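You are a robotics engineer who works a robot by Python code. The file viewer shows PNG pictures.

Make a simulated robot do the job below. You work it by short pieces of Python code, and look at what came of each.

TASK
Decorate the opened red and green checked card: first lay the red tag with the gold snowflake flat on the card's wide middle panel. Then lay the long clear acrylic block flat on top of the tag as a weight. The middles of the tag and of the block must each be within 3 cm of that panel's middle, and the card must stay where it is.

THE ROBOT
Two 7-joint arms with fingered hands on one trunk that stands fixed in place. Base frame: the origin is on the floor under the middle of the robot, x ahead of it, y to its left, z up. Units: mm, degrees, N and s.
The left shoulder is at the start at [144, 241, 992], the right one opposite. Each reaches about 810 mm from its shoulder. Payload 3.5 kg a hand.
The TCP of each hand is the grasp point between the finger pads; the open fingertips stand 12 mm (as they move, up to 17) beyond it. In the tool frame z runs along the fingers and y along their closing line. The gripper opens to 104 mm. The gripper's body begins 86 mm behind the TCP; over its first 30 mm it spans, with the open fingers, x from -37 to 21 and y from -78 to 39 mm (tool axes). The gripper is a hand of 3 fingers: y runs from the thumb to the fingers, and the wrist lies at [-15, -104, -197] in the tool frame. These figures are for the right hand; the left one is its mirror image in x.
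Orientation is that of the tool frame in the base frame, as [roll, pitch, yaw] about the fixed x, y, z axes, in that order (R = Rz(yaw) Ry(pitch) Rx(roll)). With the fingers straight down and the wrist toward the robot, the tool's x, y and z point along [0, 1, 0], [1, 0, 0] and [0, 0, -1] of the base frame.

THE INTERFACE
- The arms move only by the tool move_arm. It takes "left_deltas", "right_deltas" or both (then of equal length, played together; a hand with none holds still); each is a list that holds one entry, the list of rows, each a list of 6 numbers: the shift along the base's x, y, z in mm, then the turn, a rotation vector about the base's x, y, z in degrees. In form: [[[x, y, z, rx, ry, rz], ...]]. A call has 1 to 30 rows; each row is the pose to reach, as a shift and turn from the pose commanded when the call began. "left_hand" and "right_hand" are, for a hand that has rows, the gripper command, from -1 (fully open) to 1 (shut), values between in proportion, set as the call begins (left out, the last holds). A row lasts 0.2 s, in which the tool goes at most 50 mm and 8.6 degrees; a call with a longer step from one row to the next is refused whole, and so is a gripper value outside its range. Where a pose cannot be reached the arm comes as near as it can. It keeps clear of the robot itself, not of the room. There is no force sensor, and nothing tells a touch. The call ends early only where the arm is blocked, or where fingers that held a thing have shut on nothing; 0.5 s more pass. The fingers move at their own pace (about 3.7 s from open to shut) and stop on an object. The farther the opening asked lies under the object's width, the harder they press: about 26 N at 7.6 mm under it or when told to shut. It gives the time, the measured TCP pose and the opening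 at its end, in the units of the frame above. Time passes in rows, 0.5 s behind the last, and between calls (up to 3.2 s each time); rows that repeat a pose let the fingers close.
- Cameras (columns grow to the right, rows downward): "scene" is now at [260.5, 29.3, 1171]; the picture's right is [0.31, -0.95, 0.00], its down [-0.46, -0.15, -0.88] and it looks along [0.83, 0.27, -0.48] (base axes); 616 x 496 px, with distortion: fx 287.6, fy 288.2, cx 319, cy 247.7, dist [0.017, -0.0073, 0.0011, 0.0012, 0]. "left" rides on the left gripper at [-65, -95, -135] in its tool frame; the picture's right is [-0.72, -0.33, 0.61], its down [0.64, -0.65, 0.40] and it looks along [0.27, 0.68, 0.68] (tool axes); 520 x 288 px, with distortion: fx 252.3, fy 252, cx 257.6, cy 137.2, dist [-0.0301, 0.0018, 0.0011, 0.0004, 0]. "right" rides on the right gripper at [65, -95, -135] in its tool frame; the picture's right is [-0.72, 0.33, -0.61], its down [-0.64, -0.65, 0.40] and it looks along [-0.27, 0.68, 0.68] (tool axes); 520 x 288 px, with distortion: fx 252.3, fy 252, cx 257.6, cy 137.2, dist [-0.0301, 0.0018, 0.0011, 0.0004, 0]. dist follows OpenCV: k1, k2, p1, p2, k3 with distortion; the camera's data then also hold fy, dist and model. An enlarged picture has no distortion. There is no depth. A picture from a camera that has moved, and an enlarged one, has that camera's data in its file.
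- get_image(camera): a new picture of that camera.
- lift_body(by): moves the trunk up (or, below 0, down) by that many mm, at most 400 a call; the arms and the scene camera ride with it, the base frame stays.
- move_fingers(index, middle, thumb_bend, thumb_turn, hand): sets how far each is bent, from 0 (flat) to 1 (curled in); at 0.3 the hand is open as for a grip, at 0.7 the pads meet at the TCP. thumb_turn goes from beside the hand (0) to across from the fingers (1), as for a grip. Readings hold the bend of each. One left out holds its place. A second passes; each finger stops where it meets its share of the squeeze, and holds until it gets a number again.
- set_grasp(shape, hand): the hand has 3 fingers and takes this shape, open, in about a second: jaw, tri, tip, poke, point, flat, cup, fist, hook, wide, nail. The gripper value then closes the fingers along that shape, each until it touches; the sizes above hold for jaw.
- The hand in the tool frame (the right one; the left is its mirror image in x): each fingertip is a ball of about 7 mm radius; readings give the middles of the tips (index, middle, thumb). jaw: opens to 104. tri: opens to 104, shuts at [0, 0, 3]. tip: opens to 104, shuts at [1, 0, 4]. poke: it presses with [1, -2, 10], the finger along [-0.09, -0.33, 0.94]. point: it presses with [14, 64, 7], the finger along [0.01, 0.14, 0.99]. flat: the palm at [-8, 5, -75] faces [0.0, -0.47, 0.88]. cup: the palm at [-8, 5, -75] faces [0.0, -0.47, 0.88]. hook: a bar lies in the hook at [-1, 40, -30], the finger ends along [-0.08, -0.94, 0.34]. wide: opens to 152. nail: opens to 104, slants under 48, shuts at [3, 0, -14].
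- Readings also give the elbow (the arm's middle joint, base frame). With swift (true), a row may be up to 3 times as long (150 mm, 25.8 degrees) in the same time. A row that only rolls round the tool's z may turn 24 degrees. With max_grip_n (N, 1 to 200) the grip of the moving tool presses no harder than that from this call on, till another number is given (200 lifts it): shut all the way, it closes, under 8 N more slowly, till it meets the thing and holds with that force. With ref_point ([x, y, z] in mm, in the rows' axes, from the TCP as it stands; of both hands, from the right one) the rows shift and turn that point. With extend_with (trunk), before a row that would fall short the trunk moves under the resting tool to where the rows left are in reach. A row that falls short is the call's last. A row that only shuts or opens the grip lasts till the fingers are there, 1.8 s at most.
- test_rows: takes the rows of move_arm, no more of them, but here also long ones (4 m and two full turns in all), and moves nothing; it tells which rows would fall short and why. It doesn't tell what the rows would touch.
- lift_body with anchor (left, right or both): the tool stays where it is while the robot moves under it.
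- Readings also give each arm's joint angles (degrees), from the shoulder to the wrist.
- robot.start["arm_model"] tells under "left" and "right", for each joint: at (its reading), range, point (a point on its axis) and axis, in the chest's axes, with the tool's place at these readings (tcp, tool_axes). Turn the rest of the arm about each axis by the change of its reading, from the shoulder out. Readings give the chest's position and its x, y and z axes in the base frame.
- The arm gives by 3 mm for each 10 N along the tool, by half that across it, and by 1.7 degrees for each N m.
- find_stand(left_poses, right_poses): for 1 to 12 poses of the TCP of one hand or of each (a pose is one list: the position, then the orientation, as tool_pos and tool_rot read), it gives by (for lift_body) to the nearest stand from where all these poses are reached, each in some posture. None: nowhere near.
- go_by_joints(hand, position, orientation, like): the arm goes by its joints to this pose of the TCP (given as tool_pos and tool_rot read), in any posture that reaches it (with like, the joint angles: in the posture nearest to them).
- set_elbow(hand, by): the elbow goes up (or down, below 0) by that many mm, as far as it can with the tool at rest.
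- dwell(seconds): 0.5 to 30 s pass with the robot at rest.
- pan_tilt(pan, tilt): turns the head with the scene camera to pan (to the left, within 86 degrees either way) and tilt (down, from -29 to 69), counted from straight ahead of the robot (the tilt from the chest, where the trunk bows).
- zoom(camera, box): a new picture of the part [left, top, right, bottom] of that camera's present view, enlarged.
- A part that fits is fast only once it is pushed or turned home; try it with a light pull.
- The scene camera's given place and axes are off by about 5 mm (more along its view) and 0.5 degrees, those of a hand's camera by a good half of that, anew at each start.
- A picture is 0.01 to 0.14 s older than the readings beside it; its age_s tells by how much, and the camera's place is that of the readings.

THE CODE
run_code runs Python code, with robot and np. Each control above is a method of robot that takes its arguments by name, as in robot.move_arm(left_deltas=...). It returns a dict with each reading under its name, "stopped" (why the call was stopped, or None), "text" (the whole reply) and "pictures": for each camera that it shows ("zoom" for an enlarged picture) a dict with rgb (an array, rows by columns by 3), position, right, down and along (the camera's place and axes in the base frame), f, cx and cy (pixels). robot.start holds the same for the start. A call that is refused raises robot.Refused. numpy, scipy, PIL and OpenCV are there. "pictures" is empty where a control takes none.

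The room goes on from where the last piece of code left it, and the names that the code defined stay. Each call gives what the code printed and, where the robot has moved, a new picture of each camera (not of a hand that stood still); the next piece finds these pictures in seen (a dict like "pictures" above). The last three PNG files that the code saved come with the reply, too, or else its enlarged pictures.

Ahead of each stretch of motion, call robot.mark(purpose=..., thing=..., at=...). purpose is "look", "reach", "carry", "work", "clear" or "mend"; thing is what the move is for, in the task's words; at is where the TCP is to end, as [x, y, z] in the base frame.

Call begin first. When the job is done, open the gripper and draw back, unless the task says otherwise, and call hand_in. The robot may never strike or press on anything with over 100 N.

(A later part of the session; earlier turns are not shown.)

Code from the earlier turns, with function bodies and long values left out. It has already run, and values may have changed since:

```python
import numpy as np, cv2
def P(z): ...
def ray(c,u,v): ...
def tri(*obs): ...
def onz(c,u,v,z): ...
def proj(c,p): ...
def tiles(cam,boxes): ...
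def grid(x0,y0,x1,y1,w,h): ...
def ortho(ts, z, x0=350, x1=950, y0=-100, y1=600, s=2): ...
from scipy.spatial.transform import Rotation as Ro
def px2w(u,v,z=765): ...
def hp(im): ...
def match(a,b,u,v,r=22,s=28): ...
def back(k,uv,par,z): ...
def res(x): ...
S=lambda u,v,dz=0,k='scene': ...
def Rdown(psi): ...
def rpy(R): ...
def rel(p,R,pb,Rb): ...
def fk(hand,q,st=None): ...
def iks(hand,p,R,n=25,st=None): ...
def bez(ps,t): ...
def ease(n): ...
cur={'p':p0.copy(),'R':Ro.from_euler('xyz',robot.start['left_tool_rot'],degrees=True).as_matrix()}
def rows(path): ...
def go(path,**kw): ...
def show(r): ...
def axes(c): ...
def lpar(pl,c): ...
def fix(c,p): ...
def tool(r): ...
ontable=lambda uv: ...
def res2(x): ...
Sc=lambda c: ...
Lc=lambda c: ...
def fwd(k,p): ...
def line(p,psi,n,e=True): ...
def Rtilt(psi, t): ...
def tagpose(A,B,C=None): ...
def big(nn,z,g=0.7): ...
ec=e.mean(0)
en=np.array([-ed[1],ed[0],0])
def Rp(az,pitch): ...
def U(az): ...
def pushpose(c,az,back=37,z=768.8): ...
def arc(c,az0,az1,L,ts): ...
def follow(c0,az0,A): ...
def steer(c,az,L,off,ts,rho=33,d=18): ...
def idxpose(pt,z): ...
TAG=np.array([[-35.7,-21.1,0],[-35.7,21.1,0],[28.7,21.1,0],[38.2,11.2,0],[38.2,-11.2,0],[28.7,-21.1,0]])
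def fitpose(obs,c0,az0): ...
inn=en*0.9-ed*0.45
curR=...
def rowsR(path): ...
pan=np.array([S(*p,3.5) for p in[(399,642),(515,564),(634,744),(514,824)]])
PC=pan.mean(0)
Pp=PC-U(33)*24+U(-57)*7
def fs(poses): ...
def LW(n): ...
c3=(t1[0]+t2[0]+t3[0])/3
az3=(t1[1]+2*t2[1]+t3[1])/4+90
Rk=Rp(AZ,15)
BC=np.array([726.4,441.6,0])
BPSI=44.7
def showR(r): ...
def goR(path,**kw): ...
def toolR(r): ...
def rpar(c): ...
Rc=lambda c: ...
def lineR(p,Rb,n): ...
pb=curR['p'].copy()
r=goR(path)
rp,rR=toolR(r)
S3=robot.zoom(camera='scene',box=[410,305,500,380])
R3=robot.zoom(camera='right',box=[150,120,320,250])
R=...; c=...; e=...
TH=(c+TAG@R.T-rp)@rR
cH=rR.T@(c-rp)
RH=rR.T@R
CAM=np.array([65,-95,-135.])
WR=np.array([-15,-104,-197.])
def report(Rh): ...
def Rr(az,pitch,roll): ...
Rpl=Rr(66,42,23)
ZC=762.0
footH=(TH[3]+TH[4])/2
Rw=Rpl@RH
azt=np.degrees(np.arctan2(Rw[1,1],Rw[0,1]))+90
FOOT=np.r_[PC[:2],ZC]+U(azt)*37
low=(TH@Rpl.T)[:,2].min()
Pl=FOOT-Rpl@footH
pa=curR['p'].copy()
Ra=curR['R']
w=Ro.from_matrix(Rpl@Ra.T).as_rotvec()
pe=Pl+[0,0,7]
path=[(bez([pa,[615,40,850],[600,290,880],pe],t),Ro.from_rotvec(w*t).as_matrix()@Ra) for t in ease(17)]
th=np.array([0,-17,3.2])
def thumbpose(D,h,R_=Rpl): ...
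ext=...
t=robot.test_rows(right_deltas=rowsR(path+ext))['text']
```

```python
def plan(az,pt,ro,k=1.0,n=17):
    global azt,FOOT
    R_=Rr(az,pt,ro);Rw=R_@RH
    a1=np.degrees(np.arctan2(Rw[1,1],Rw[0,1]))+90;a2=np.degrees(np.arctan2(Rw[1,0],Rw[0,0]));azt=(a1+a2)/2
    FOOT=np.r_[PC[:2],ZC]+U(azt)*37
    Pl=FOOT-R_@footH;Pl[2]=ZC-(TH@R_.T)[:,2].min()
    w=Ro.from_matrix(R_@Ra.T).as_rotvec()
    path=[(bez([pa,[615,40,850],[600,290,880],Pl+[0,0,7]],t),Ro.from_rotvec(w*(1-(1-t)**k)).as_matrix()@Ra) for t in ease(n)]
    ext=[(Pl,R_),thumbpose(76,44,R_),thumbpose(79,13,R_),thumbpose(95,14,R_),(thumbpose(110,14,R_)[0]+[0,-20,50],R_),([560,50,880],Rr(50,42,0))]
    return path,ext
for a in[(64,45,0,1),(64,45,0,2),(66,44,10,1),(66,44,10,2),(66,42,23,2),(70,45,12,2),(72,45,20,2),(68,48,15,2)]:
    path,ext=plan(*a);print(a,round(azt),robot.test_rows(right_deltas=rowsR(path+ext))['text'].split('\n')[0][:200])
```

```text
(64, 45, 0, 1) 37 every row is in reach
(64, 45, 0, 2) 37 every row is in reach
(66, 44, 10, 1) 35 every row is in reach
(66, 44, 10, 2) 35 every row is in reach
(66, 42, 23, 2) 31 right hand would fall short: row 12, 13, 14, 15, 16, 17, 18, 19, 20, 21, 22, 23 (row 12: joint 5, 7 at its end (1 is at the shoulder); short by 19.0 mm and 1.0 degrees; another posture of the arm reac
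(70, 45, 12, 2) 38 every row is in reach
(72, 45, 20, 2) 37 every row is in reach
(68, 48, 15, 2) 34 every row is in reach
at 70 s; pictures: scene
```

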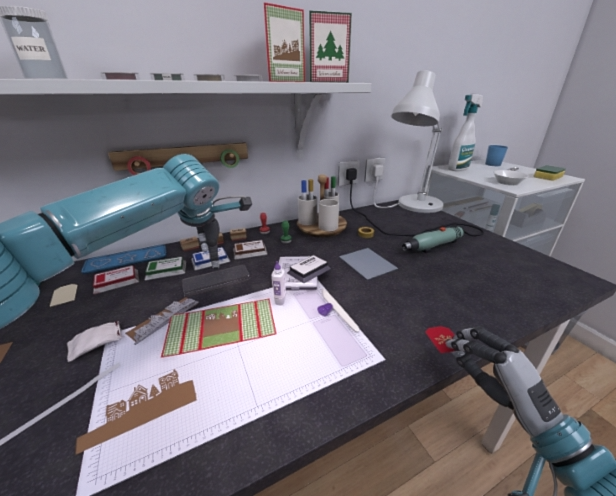

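```python
for a in[(69,45,19,1.5),(70,46,18,1.5),(68,48,15,2)]:
    path,ext=plan(*a);t=robot.test_rows(right_deltas=rowsR(path+ext))['text'];print(a,azt,t[:100])
    if t.startswith('every'): break
Rpl=path[-1][1];report(Rpl)
robot.mark(purpose='carry',thing='red tag with the gold snowflake',at=ext[0][0].round(1).tolist())
r=goR(path);rp,rR=toolR(r)
S3=robot.zoom(camera='scene',box=[180,280,280,360]);R3=robot.zoom(camera='right',box=[110,110,330,287])
big('f1',S3);big('f2',R3)
```

```text
(69, 45, 19, 1.5) 34.558207642904094 right hand would fall short: row 22 (row 22: the arm would meet the robot's body; short by 25.0 mm a
(70, 46, 18, 1.5) 35.623884960052706 every row is in reach
right fingertips at the last pose, as now bent (base frame): [[560.0, 58.0, 88
 tag az 30/41 slope 50 roll 9 corner z [  4.  10. -39. -48. -51. -45.] cam [-135. -104.   48.] wrist [ -89. -192.   70.]
stopped None
clock: 74.1
right_tool_pos: [600.8, 339.2, 821.2]
right_tool_rot: [137.3, -12.5, 147.0]
right_width: 0.3
right_shape: jaw
right_bend: [0.7, 0.71, 0.71, 1.0]
right_fingertips: [[6.0, 3.8, 3.4], [-10.5, 4.3, 3.6], [-1.0, -6.3, 2.3]]
right_joint angles: [87.1, -20.2, -77.7, 54.0, -162.5, 17.5, -123.7]
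right_elbow: [397.2, -108.2, 890.7]
right joints allow a turn about the tool's z of: [0.0, -20.0]
trunk travel left (down, up): [-94.0, 661.0]
chest position: [125.5, -0.9, 999.5]
chest axes: [[0.9375, 0.0, -0.348], [0.0, 1.0, 0.0001], [0.348, -0.0001, 0.9375]]
head pan, tilt: [18.1, 28.9]
at 74 s; pictures: scene, right, f1.png, f2.png
```

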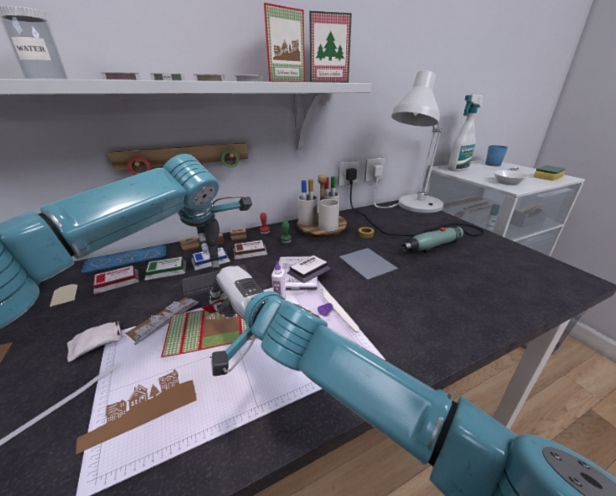

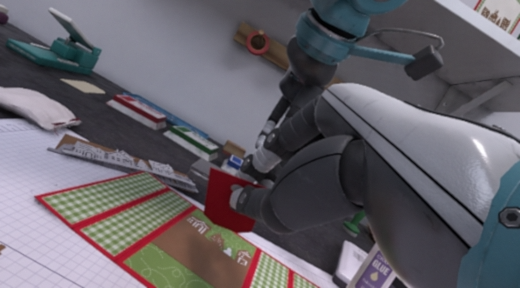

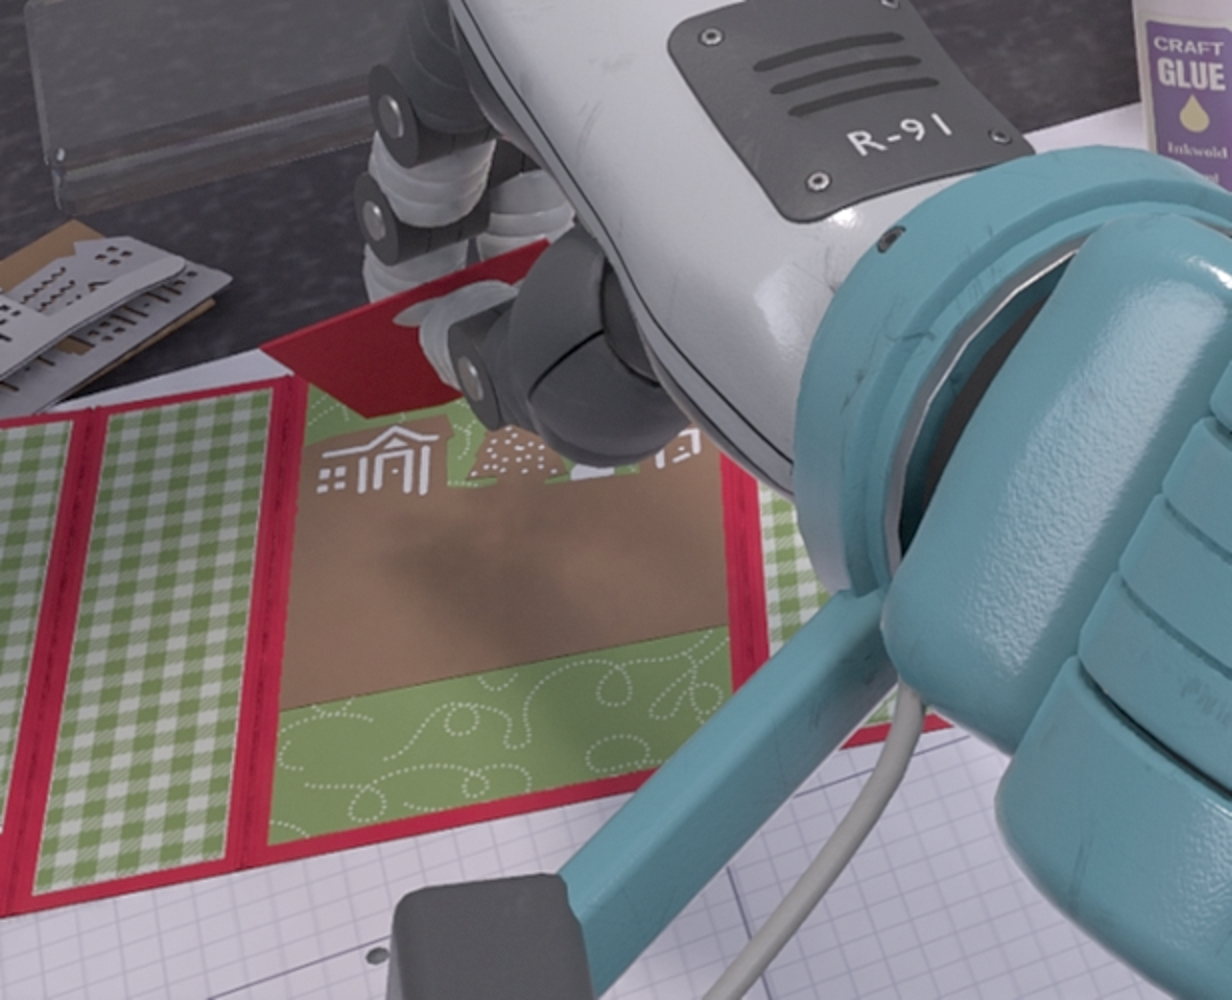

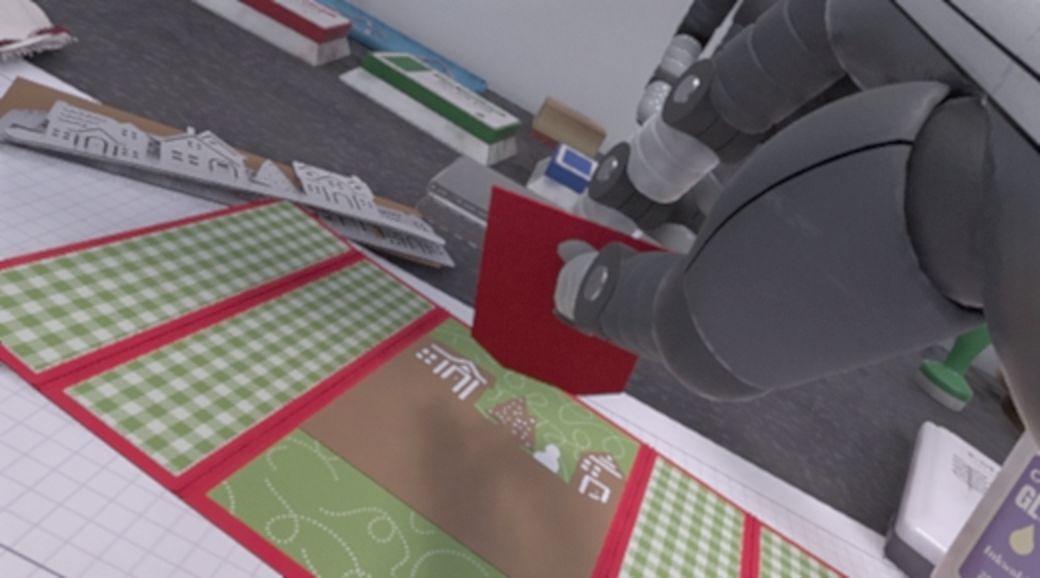

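```python
c,R,e=fitpose([(Sc(S3),0,130,173),(Sc(S3),5,183,209),(Rc(R3),0,246,92.5),(Rc(R3),5,235,167),(Rc(R3),4,252,183.5),(Rc(R3),3,289,197.5),(Rc(R3),2,311.5,196.5)],rp+rR@cH,35)
print(e);print((c+TAG@R.T).round(1));print((rp+TH@rR.T).round(1))
for a,b in[((135,422.5),(103,246.5)),((139,355),(149.5,214)),((119,433.5),(92,248)),((48,204),(179,125.5)),((147,187),(219.5,154))]:
    print(tri((Sc(S3),*a),(Rc(R3),*b)))
```

```text
0.7191123078995774
[[573.8 353.8 824.4]
 [601.3 322.8 832.2]
 [637.7 342.5 782.9]
 [636.6 352.7 773.8]
 [622.  369.2 769.7]
 [610.2 373.6 775.1]]
[[576.2 355.1 825.1]
 [603.5 323.6 831.4]
 [639.4 345.  782.4]
 [638.3 355.6 773.7]
 [623.8 372.3 770.4]
 [612.1 376.6 776.2]]
(array([532.9, 330.9, 774.3]), [0.1, 0.1])
(array([558.9, 351.4, 767.6]), [0.2, 0.2])
(array([536.2, 341.1, 763.5]), [0.4, 0.4])
(array([603.2, 421.9, 767.9]), [1.0, 1.0])
(array([622.6, 399.6, 765.4]), [1.6, 1.6])
at 74 s; pictures: none, as the robot has not moved
```

```python
for zz in(760,762,764): print(zz,[onz(Rc(R3),*p,zz) for p in[(219.5,154),(324,223.5),(92,248)]])
print(pan[[0,1,3]])
# work relative to the commanded pose (measured minus commanded is carried along)
off=rp-curR['p'];print('off',off)
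Pl=curR['p']+[1.5,0,-8.0];Fm=(Pl+off+Rpl@footH);Fm[2]=ZC
thS=np.array([-0.7,-6.0,2.8]);thO=np.array([0,-16.5,3.0])
Tc=Pl+off+Rpl@thS;ax=U(36);rel0=Tc-Fm;lat=rel0@U(-54);print('thumb along',rel0@ax,'lat',lat,'h',rel0[2],'foot',Fm,'expected middle',Fm-ax*37-PC)
def tpose(D,h,la=3): return Fm-ax*np.sqrt(D*D-h*h)+U(-54)*la+[0,0,h]-Rpl@thO-off,Rpl
D0=np.hypot(rel0@ax,rel0[2]);pO=tpose(D0+0.5,rel0[2]-1.5,lat)[0]
down=[((curR['p']+Pl)/2-[0,0,1],Rpl),(Pl,Rpl)]
relz=[(Pl+(pO-Pl)*t,Rpl) for t in(0.15,0.45,0.75,1)]+[tpose(67,45,lat),tpose(73,46,4),tpose(76,42),tpose(77,35),tpose(78,27),tpose(78.5,20),tpose(79.5,15),tpose(83,13),tpose(90,14),tpose(97,20)]
for p,_ in relz: print(p.round(1),end=' ')
print();print(robot.test_rows(right_deltas=rowsR(down+relz))['text'])
```

```text
760 [array([629.1, 409. , 760. ]), array([671.8, 347.2, 760. ]), array([539. , 344.8, 760. ])]
762 [array([626.2, 405.8, 762. ]), array([668. , 345.2, 762. ]), array([537.7, 342.8, 762. ])]
764 [array([623.2, 402.7, 764. ]), array([664.3, 343.2, 764. ]), array([536.3, 340.8, 764. ])]
[[628.  400.  760.8]
 [667.5 342.9 760.8]
 [538.  342.8 760.8]]
off [-1.92071444 -0.14001534  1.31928903]
thumb along -41.563719760564396 lat 2.317393720505269 h 45.07162947087818 foot [632.6550323  363.73607414 762.        ] expected middle [-0.27859649 -0.33698019  1.2       ]
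[604.8 339.9 812.7] [606.1 341.  814.3] [607.4 342.2 816. ] [608.4 343.1 817.3] [603.7 339.7 818.7] [599.  334.2 819.7] [593.  331.1 815.7] [588.8 328.  808.7] [585.1 325.3 800.7] [582.9 323.7 793.7] [581.1 322.5 788.7] [578.  320.2 786.7] [572.4 316.1 787.7] [567.5 312.6 793.7] 
every row is in reach
right fingertips at the last pose, as now bent (base frame): [[566.0, 321.0, 795.0], [580.0, 312.0, 793.0], [565.0, 311.0, 788.0]]
at 74 s; pictures: scene
```

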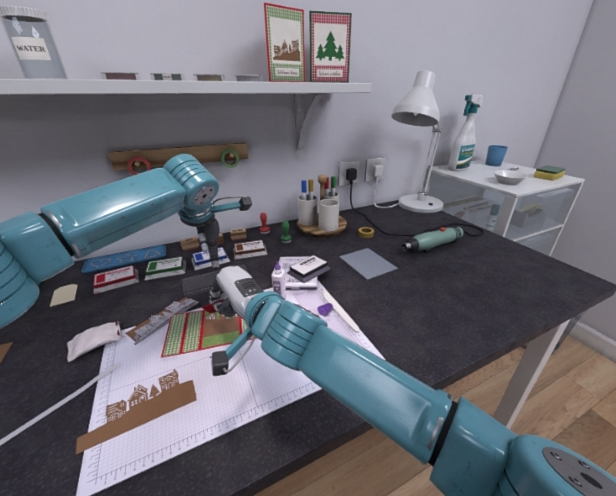

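```python
r=goR(down)
robot.mark(purpose='clear',thing='red tag with the gold snowflake',at=relz[-1][0].round(1).tolist())
r=goR(relz,right_hand=1-2*17/104);rp,rR=toolR(r)
S3=robot.zoom(camera='scene',box=[170,275,290,370]);R3=robot.zoom(camera='right',box=[110,110,330,287])
big('f1',S3);big('f2',R3)
```

```text
stopped None
clock: 74.9
right_tool_pos: [603.3, 339.0, 812.7]
right_tool_rot: [137.1, -12.4, 146.9]
right_width: 0.3
right_shape: jaw
right_bend: [0.7, 0.71, 0.71, 1.0]
right_fingertips: [[6.0, 3.8, 3.4], [-10.5, 4.3, 3.6], [-1.0, -6.3, 2.3]]
right_joint angles: [86.5, -20.8, -77.9, 52.0, -162.9, 15.9, -123.9]
right_elbow: [394.2, -105.5, 887.9]
right joints allow a turn about the tool's z of: [0.0, -20.0]
trunk travel left (down, up): [-94.0, 661.0]
chest position: [125.6, -0.8, 999.5]
chest axes: [[0.9374, 0.0, -0.3482], [0.0, 1.0, 0.0], [0.3482, 0.0, 0.9374]]
head pan, tilt: [18.1, 28.9]
stopped None
clock: 78.1
right_tool_pos: [568.4, 311.6, 793.8]
right_tool_rot: [137.3, -12.4, 146.8]
right_width: 16.4
right_shape: jaw
right_bend: [0.63, 0.64, 0.64, 1.0]
right_fingertips: [[6.0, 15.5, 3.8], [-10.8, 14.4, 3.0], [-0.1, -15.3, 3.3]]
right_joint angles: [67.1, -17.0, -61.4, 70.1, -164.1, 27.0, -149.4]
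right_elbow: [357.5, -128.2, 813.0]
right joints allow a turn about the tool's z of: [0.0, -50.0]
trunk travel left (down, up): [-94.0, 661.0]
chest position: [125.3, -0.8, 1000.1]
chest axes: [[0.9378, 0.0, -0.3473], [0.0, 1.0, 0.0], [0.3473, 0.0, 0.9378]]
head pan, tilt: [18.1, 28.9]
at 78 s; pictures: scene, right, f1.png, f2.png
```

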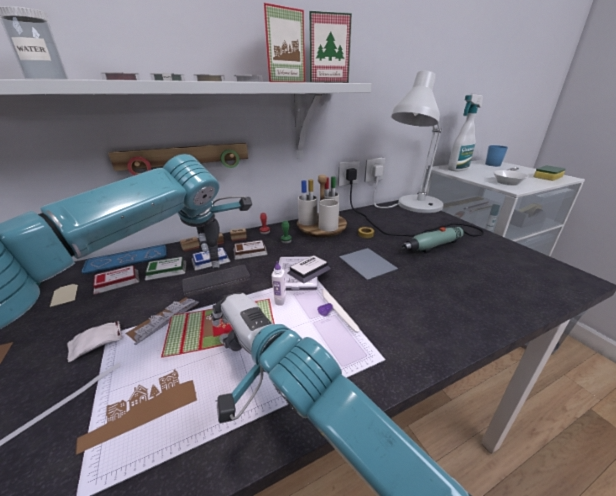

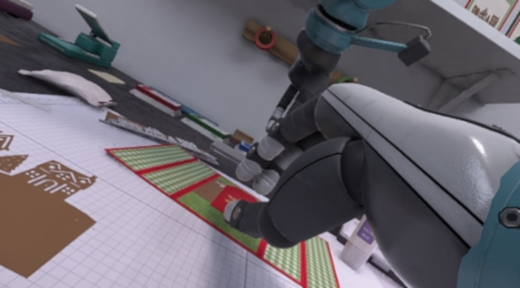

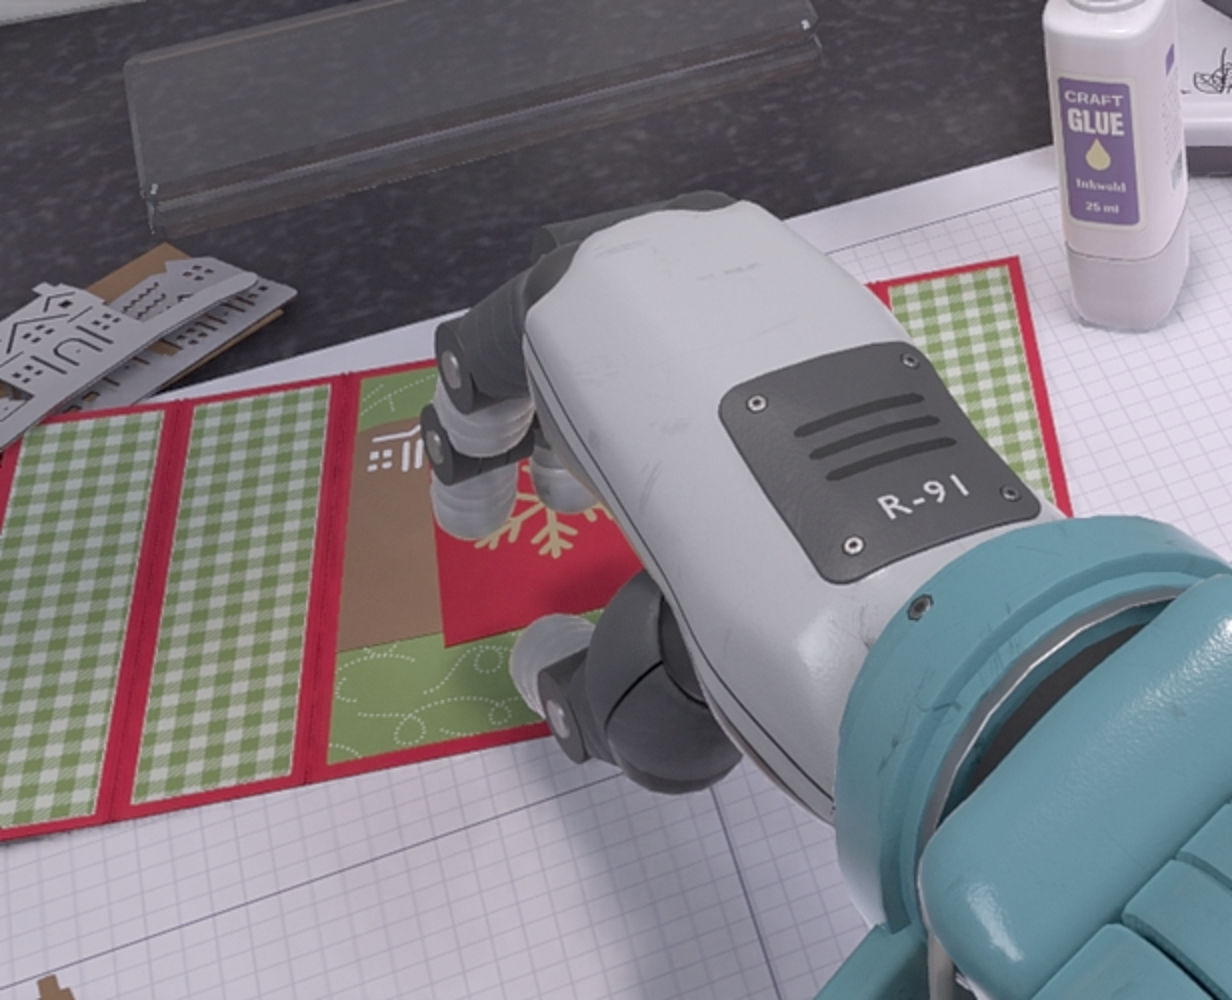

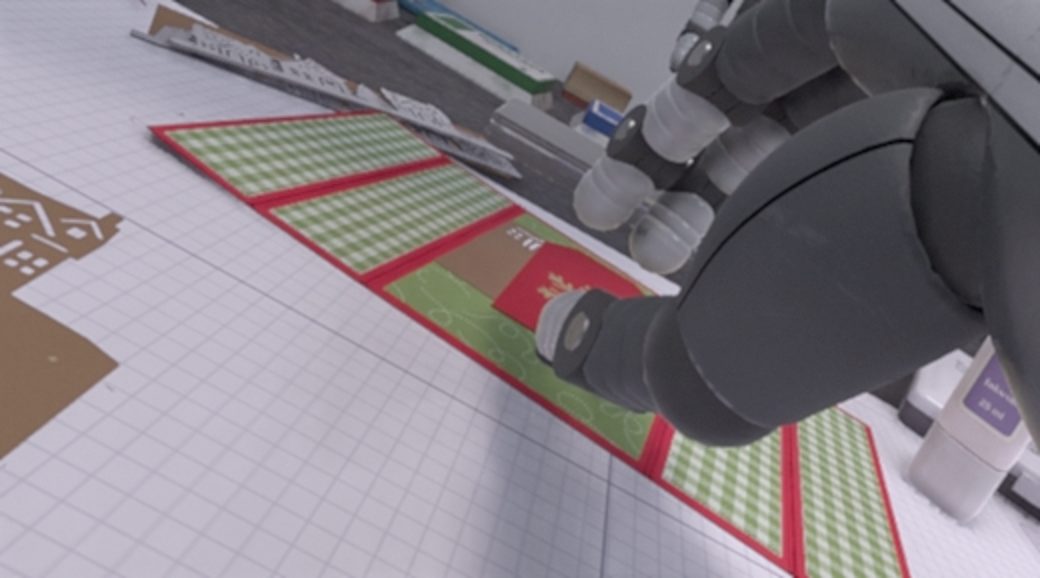

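```python
A=onz(Sc(S3),222.5,323,762.3);Cc=onz(Sc(S3),216.5,262,762.3);az_=np.degrees(np.arctan2(*(Cc-A)[1::-1]));m_=A+Rdown(az_-90)@np.array([37,21.1,0]);print('tag middle',m_,az_,m_-PC)
print('card corners',onz(Sc(S3),152,392,761),onz(Sc(S3),173,186,761))
L4=robot.zoom(camera='left',box=[240,115,420,287]);L5=robot.zoom(camera='left',box=[335,120,425,210]);S4=robot.zoom(camera='scene',box=[176,252,256,312])
big('f1',L4,0.6);big('f2',L5,0.6);big('f3',S4,0.6)
```

```text
tag middle [612.41448643 345.47534341 762.3       ] 39.93949164194911 [9.41448643 3.15034341 1.5       ]
card corners [537.  342.3 761. ] [627.5 403.3 761. ]
at 78 s; pictures: f1.png, f2.png, f3.png
```

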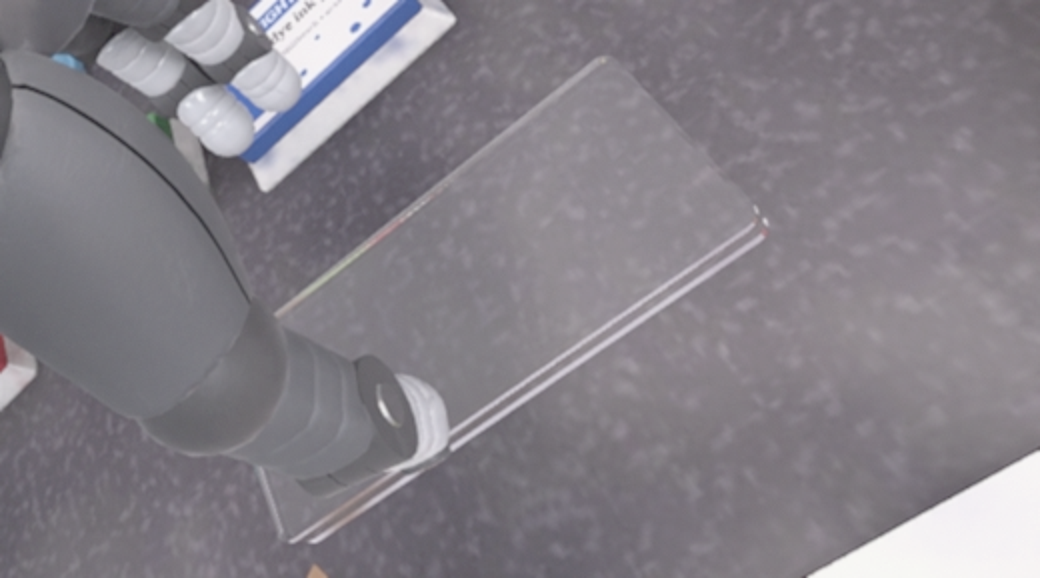

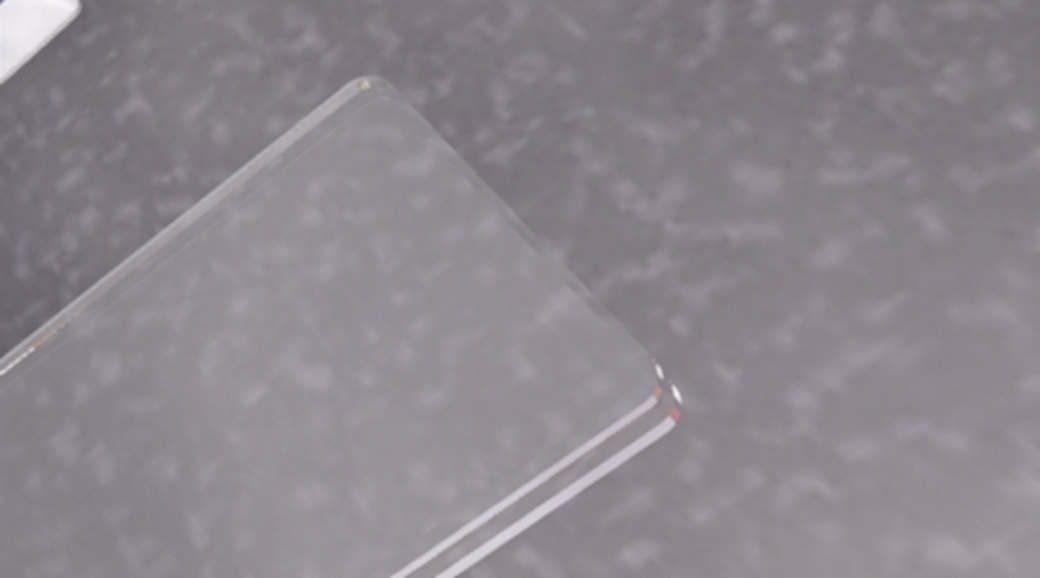

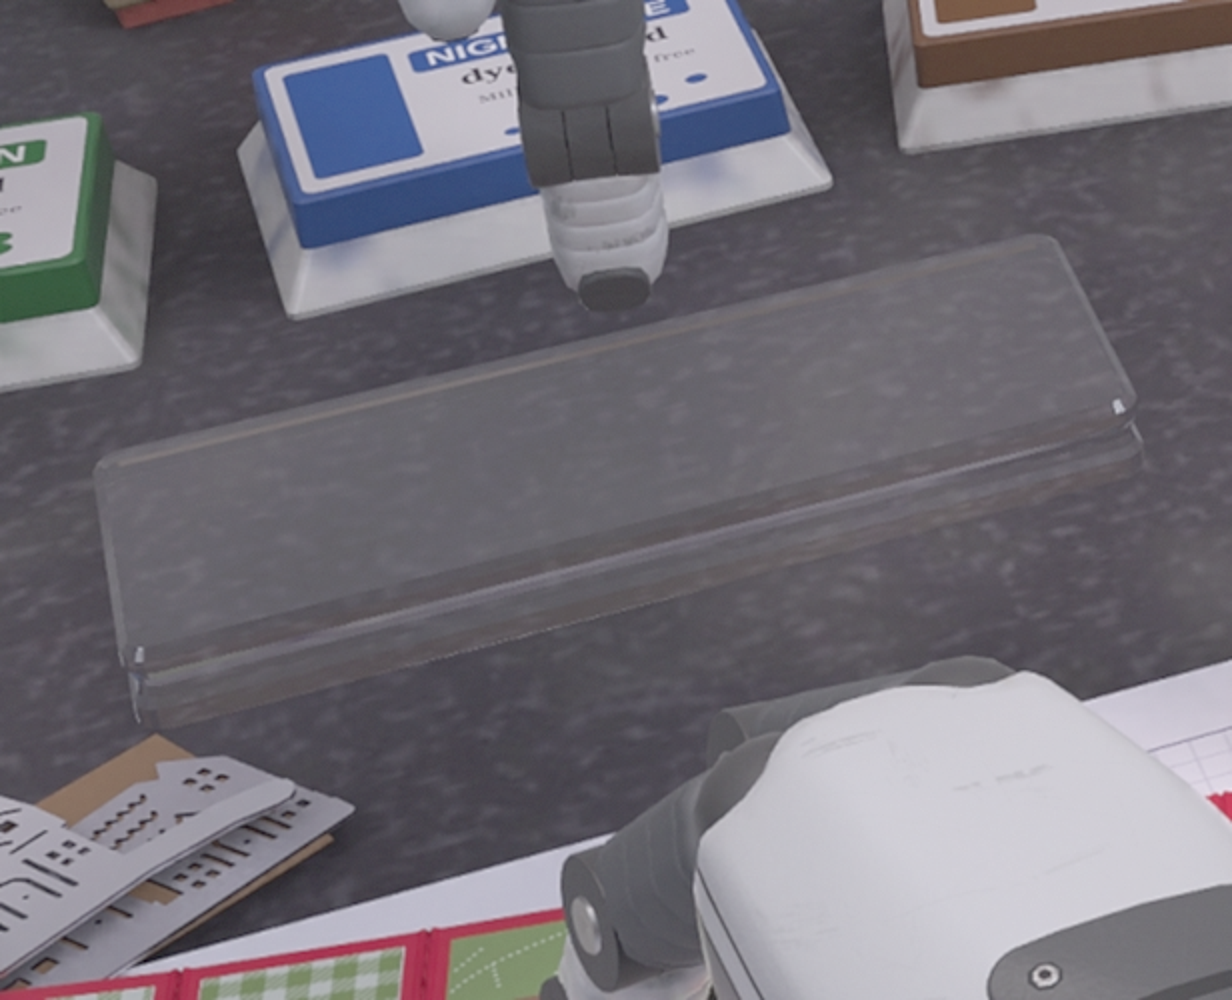

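```python
print('top near right',tri((Lc(L4),379,109),(Sc(S4),563,202)),'top far right',tri((Lc(L4),302.5,28),(Sc(S4),525,116)),'top near left',tri((Lc(L4),145,271),(Sc(S4),65,328)))
print('bottom near',tri((Lc(L4),384,117),(Sc(S4),571,230)),tri((Lc(L4),157,272),(Sc(S4),70,364)))
for zz in(769,771,773):
    q=np.array([onz(Lc(L4),*p,zz) for p in[(380,110),(302.5,26),(144,273),(138,158)]]);q2=np.array([onz(Sc(S4),*p,zz) for p in[(567,202),(526,115),(62,332),(46,229)]])
    print(zz,((q-BC)@Rdown(BPSI))[:,:2].round(1).tolist(),((q2-BC)@Rdown(BPSI))[:,:2].round(1).tolist())
print('bottom edge',[((onz(Lc(L4),*p,760)-BC)@Rdown(BPSI)).round(1)[:2] for p in[(384,118),(157,273)]],[((onz(Sc(S4),*p,759.5)-BC)@Rdown(BPSI)).round(1)[:2] for p in[(571,232),(70,366)]])
print('blue pad',[((onz(Sc(S4),*p,759)-BC)@Rdown(BPSI)).round(1)[:2] for p in[(145,160),(416,93)]])
print(r['left_tool_pos'],r['left_tool_rot'])
for ps in(-54,126):
    sq=[(BC+[0,0,772],Rdown(BPSI)),(BC+[0,0,810],Rdown(BPSI)),([608,345,810],Rdown(ps)),([608,345,775],Rdown(ps)),([608,345,850],Rdown(ps))]
    print(ps,robot.test_rows(left_deltas=rows(sq),right_deltas=rowsR([([580,150,870],Rr(62,44,8))]+[([560,-150,900],Rr(40,45,0))]*4))['text'].split('\n')[0])
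```

```text
top near right (array([758.4, 371.8, 768.6]), [0.0, 0.0]) top far right (array([799.3, 411.2, 767.9]), [0.9, 0.9]) top near left (array([656. , 474.2, 768.2]), [0.4, 0.4])
bottom near (array([758.2, 371. , 758.2]), [0.8, 0.8]) (array([655.4, 475.3, 755.3]), [0.4, 0.4])
769 [[-72.1, -27.1], [-72.7, 30.9], [72.6, -28.2], [50.9, 29.4]] [[-73.2, -27.4], [-73.9, 28.7], [73.8, -29.4], [74.2, 27.3]]
771 [[-72.1, -27.7], [-72.6, 29.7], [71.2, -28.9], [49.6, 28.2]] [[-72.6, -30.4], [-73.3, 25.5], [73.7, -32.3], [74.0, 24.0]]
773 [[-71.9, -28.4], [-72.5, 28.5], [69.9, -29.5], [48.5, 26.9]] [[-72.1, -33.4], [-72.8, 22.2], [73.4, -35.4], [73.8, 20.8]]
bottom edge [array([-71.4, -27.8]), array([ 70.6, -29. ])] [array([-72.6, -30.2]), array([ 73.9, -33.3])]
blue pad [array([43. , 71.5]), array([-45.8,  75.5])]
[726.3, 442.2, 836.1] [-179.9, 0.1, 134.7]
-54 every row is in reach
126 every row is in reach
at 78 s; pictures: scene
```

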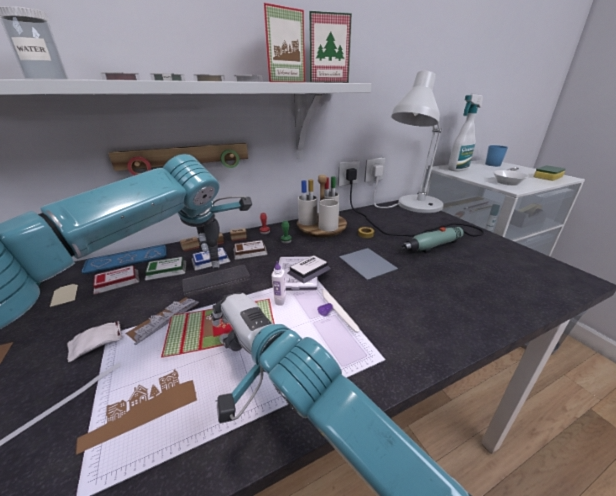

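```python
N=14;BPSI=45.2;Rb=Rdown(BPSI)
gp=BC+Rb[:,0]*-1.5+Rb[:,1]*0.4+[0,0,770.8]
pathL=line(gp,Rb,N)
pa=curR['p'].copy();Ra=curR['R'];Re=Rr(40,45,0);w=Ro.from_matrix(Re@Ra.T).as_rotvec()
pathR=[(bez([pa,[580,240,885],[560,-130,900]],t),Ro.from_rotvec(w*t).as_matrix()@Ra) for t in ease(N)]
print(max(np.linalg.norm(pathR[i+1][0]-pathR[i][0]) for i in range(N-1)))
t=robot.test_rows(left_deltas=rows(pathL),right_deltas=rowsR(pathR))['text'];print(t)
if t.startswith('every'):
    robot.mark(purpose='reach',thing='long clear acrylic block',at=gp.round(1).tolist())
    r=go(pathL,right_deltas=rowsR(pathR),right_hand=-1);curR['p'],curR['R']=pathR[-1];showR(r);tp,tR=tool(r)
    L3=robot.zoom(camera='left',box=[170,70,400,287]);S3=robot.zoom(camera='scene',box=[160,250,290,365])
    big('f1',S3);big('f2',L3,0.6)
```

```text
47.49174003600206
right hand would fall short: row 4, 5, 6, 7, 8 (row 4: joint 2, 5, 7 at its end (1 is at the shoulder); short by 23.0 mm and 2.0 degrees; another posture of the arm reaches the last pose; with extend_with the robot looks for a place from which the rows are in reach)
left fingertips at the last pose, as now bent (base frame): [[761.0, 468.0, 766.0], [749.0, 480.0, 766.0], [696.0, 410.0, 767.0]]
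right fingertips at the last pose, as now bent (base frame): [[567.0, -116.0, 908.0], [577.0, -130.0, 909.0], [553.0, -136.0, 887.0]]
at 78 s; pictures: scene
```

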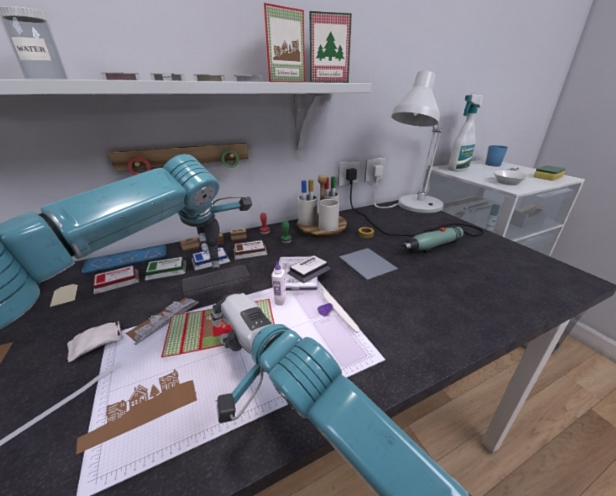

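```python
ok=False
for azE,kk,mid in[(55,2,[595,240,880]),(62,2,[600,230,870]),(70,1,[600,230,870])]:
    pathR=[(bez([pa,mid,[570,-110,890]],t),Rr(70+(azE-70)*t**kk,46,18*(1-t)**2)) for t in ease(N)]
    t=robot.test_rows(left_deltas=rows(pathL),right_deltas=rowsR(pathR))['text'];print(azE,t[:150])
    if t.startswith('every'): ok=True;break
if ok:
    robot.mark(purpose='reach',thing='long clear acrylic block',at=gp.round(1).tolist())
    r=go(pathL,right_deltas=rowsR(pathR),right_hand=-1);curR['p'],curR['R']=pathR[-1];showR(r);tp,tR=tool(r)
    L3=robot.zoom(camera='left',box=[170,70,400,287]);S3=robot.zoom(camera='scene',box=[160,250,290,365])
    big('f1',S3);big('f2',L3,0.6)
```

```text
55 every row is in reach
left fingertips at the last pose, as now bent (base frame): [[761.0, 468.0, 766.0], [749.0, 480.0, 766.0], [696.0, 410.0, 767.0]
stopped None
clock: 82.2
left_tool_pos: [727.1, 442.2, 772.5]
left_tool_rot: [179.8, 0.2, 135.1]
left_width: 71.9
left_shape: jaw
left_bend: [0.42, 0.43, 0.42, 0.99]
left_fingertips: [[-6.0, 42.3, 4.1], [11.4, 42.9, 3.6], [-0.4, -44.1, 4.1]]
left_joint angles: [103.7, 47.0, -82.8, 66.1, 50.7, -74.8, 68.6]
left_elbow: [369.9, 439.3, 969.7]
left joints allow a turn about the tool's z of: [80.0, -40.0]
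trunk travel left (down, up): [-94.0, 661.0]
chest position: [125.2, -1.0, 999.7]
chest axes: [[0.9377, 0.0001, -0.3476], [0.0, 1.0, 0.0002], [0.3476, -0.0002, 0.9377]]
head pan, tilt: [18.1, 28.9]
stopped None
clock: 82.2
right_tool_pos: [568.2, -108.7, 890.4]
right_tool_rot: [135.8, 0.1, 144.8]
right_width: 98.7
right_shape: jaw
right_bend: [0.3, 0.3, 0.33, 0.97]
right_fingertips: [[5.8, 57.9, 3.1], [-10.9, 58.7, 3.9], [0.9, -59.4, 1.6]]
right_joint angles: [107.8, 67.6, -94.1, 124.6, -124.5, 4.7, -149.8]
right_elbow: [284.4, -511.0, 982.7]
right joints allow a turn about the tool's z of: [0.0, 0.0]
trunk travel left (down, up): [-94.0, 661.0]
chest position: [125.2, -1.0, 999.7]
chest axes: [[0.9377, 0.0001, -0.3476], [0.0, 1.0, 0.0002], [0.3476, -0.0002, 0.9377]]
head pan, tilt: [18.1, 28.9]
at 82 s; pictures: scene, right, left, f1.png, f2.png
```

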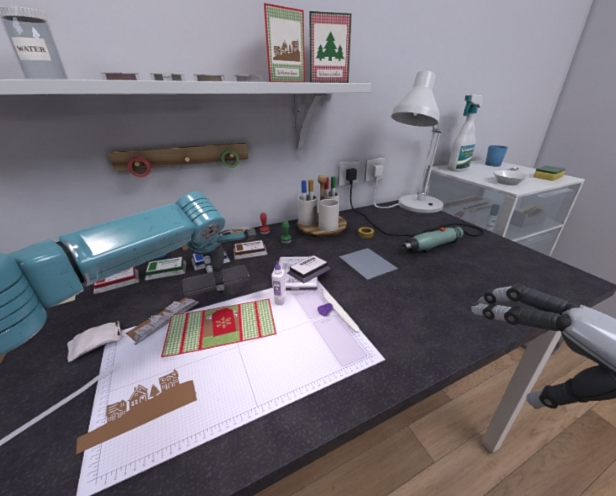

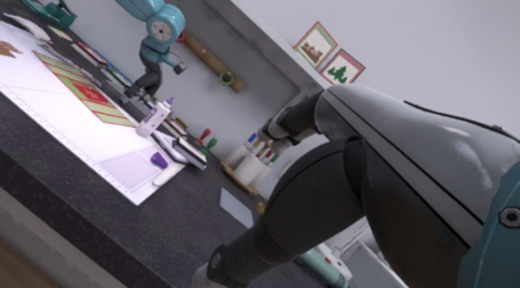

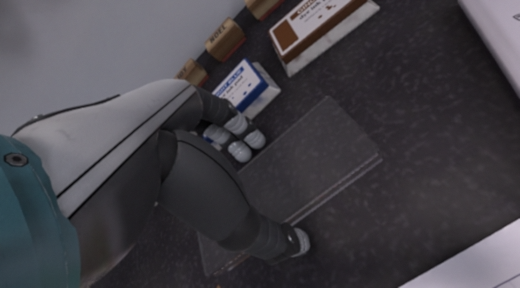

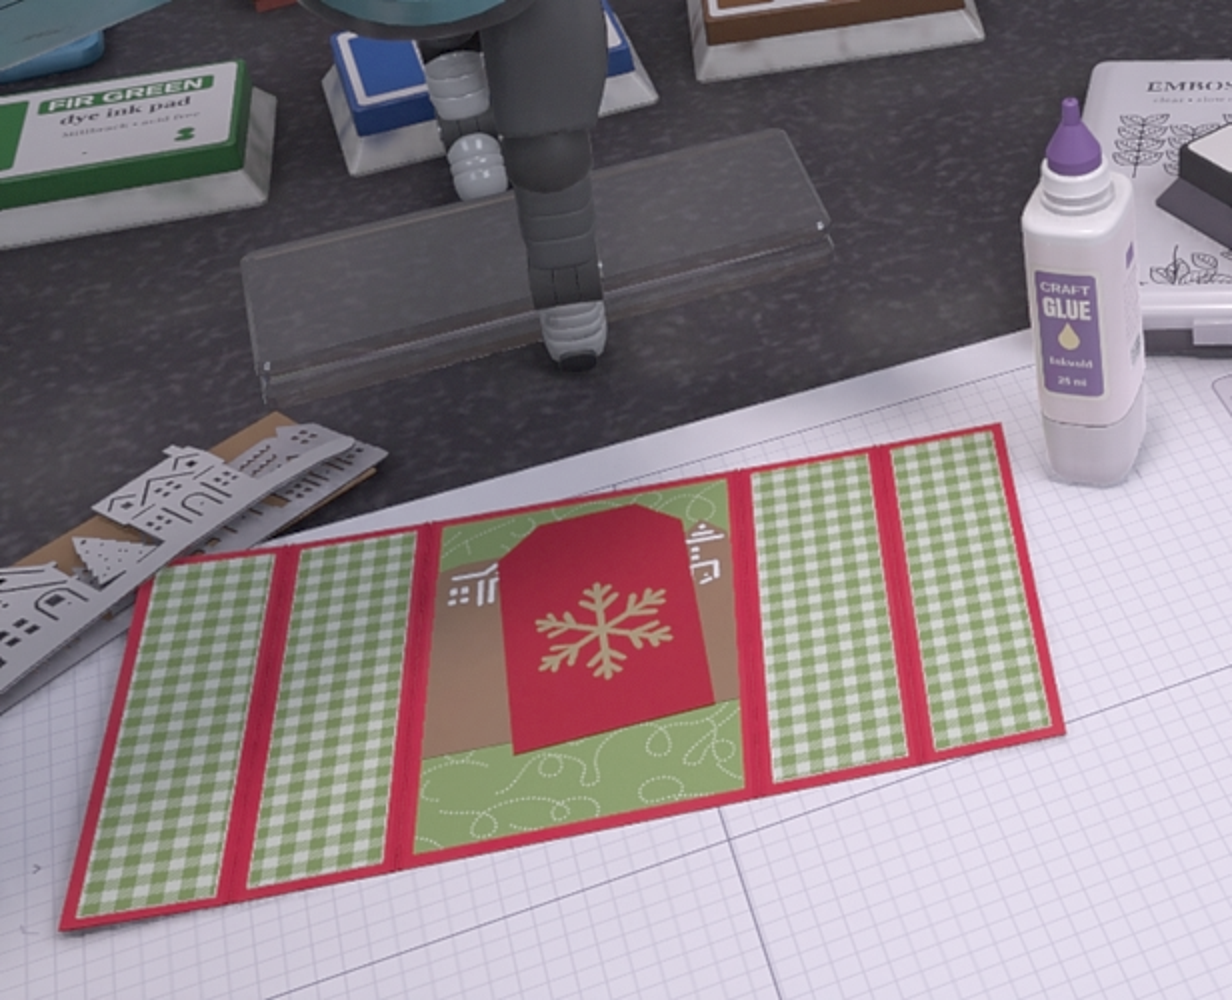

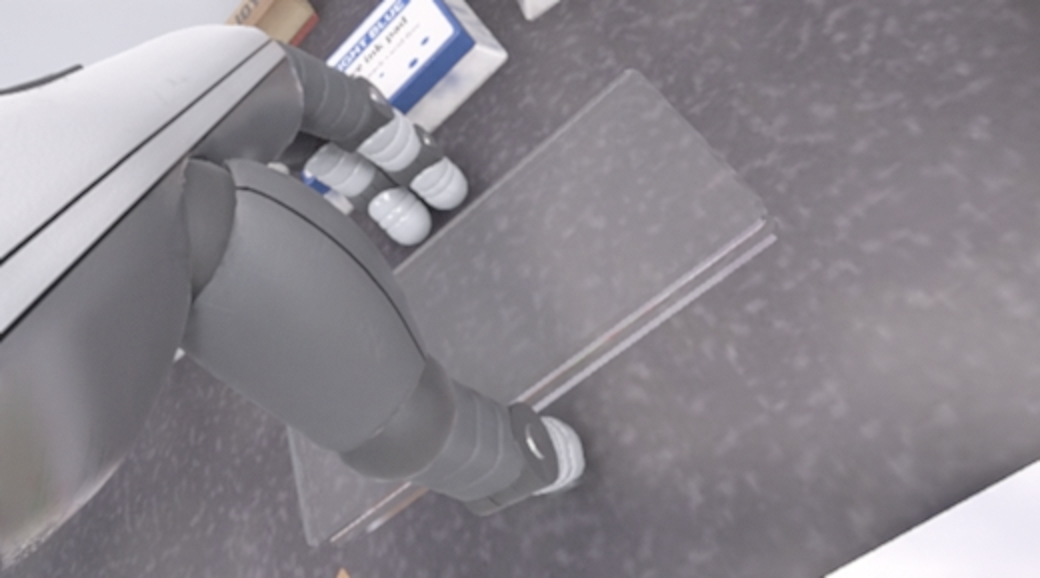

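```python
print('middle tip',tri((Lc(L3),203,110.5),(Sc(S3),240.5,88.5)),tp+tR@np.array(r['left_fingertips'][1]))
print('block top',tri((Lc(L3),382,108),(Sc(S3),411,112)),tri((Lc(L3),316,34.5),(Sc(S3),391,64)),tri((Lc(L3),157,272),(Sc(S3),131,183)),'bottom',tri((Lc(L3),389,119),(Sc(S3),416,127)))
print('blue pad foot',tri((Lc(L3),254.5,29),(Sc(S3),329,50)))
poly=np.array([onz(Sc(S3),u/2,v/2,762) for u,v in[(513,754),(715,704),(681,520),(634,504),(533,530),(497,563)]]);TC=(poly[0]+poly[1]+poly[3]+poly[4])/4
pan2=np.array([onz(Sc(S3),u/2,v/2,760.8) for u,v in[(430,522),(739,469),(758,796),(398,869)]]);PC2=pan2.mean(0)
print(TC,PC2,PC,np.linalg.norm((TC-PC2)[:2]),np.degrees(np.arctan2(*(poly[5]-poly[0]+poly[2]-poly[1])[1::-1])))
R4=robot.zoom(camera='right',box=[115,62,185,118])
```

```text
middle tip (array([749.2, 478.5, 767.9]), [1.1, 1.1]) [749.32408209 480.63488083 769.00999847]
block top (array([756.3, 371.9, 769.9]), [0.7, 0.7]) (array([797.5, 410.4, 768.9]), [1.4, 1.4]) (array([655.5, 473.6, 769.5]), [0.4, 0.4]) bottom (array([755.3, 370.4, 760.8]), [1.6, 1.6])
blue pad foot (array([813.5, 464. , 758.9]), [1.0, 1.0])
[611.85 345.05 762.  ] [602.975 342.975 760.8  ] [603.    342.325 760.8  ] 9.114343092071978 39.372002184935155
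at 82 s; pictures: 297_zoom.png
```

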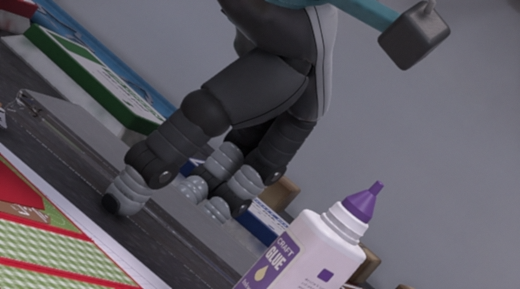

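```python
Rb=Rtilt(BPSI,-1.2);gp2=cur['p']+[-0.3,-0.4,-1.5]
r=go([(gp2,Rb)]*4,left_hand=1,max_grip_n=14);rg=r;tpg,tRg=tool(r)
L3=robot.zoom(camera='left',box=[170,70,400,287]);big('f2',L3,0.6)
if 50<r['left_width']<60:
    robot.mark(purpose='carry',thing='long clear acrylic block',at=[607,344,775])
    r=go([(gp2+[0,0,dz],Rb) for dz in(4,11,20,30)]);tp,tR=tool(r)
L4=robot.zoom(camera='left',box=[170,70,400,287]);S3=robot.zoom(camera='scene',box=[160,235,270,325])
big('f1',S3);big('f3',L4,0.6)
```

```text
stopped None
clock: 83.6
left_tool_pos: [726.8, 441.2, 771.2]
left_tool_rot: [-179.2, 0.1, 135.2]
left_width: 56.6
left_shape: jaw
left_bend: [0.5, 0.51, 0.46, 0.99]
left_fingertips: [[-5.8, 33.3, 3.9], [10.7, 31.7, 3.9], [0.5, -39.1, 2.8]]
left_joint angles: [103.8, 46.4, -82.5, 64.6, 51.7, -74.8, 67.5]
left_elbow: [371.3, 440.0, 970.5]
left joints allow a turn about the tool's z of: [80.0, -40.0]
trunk travel left (down, up): [-94.0, 661.0]
chest position: [125.1, -1.0, 999.8]
chest axes: [[0.9377, 0.0001, -0.3475], [0.0, 1.0, 0.0002], [0.3475, -0.0002, 0.9377]]
head pan, tilt: [18.1, 28.9]
stopped None
clock: 84.8
left_tool_pos: [726.4, 440.8, 800.2]
left_tool_rot: [-178.7, 0.2, 135.2]
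left_width: 50.3
left_shape: jaw
left_bend: [0.52, 0.52, 0.5, 1.0]
left_fingertips: [[-5.5, 30.9, 3.7], [11.2, 30.9, 3.8], [0.1, -35.6, 3.0]]
left_joint angles: [106.2, 46.6, -81.0, 64.9, 52.8, -78.2, 65.4]
left_elbow: [374.9, 439.6, 982.9]
left joints allow a turn about the tool's z of: [80.0, -40.0]
trunk travel left (down, up): [-94.0, 661.0]
chest position: [125.6, -0.7, 999.6]
chest axes: [[0.9375, 0.0, -0.348], [0.0, 1.0, -0.0001], [0.348, 0.0001, 0.9375]]
head pan, tilt: [18.1, 28.9]
at 85 s; pictures: scene, left, f2.png, f1.png, f3.png
```

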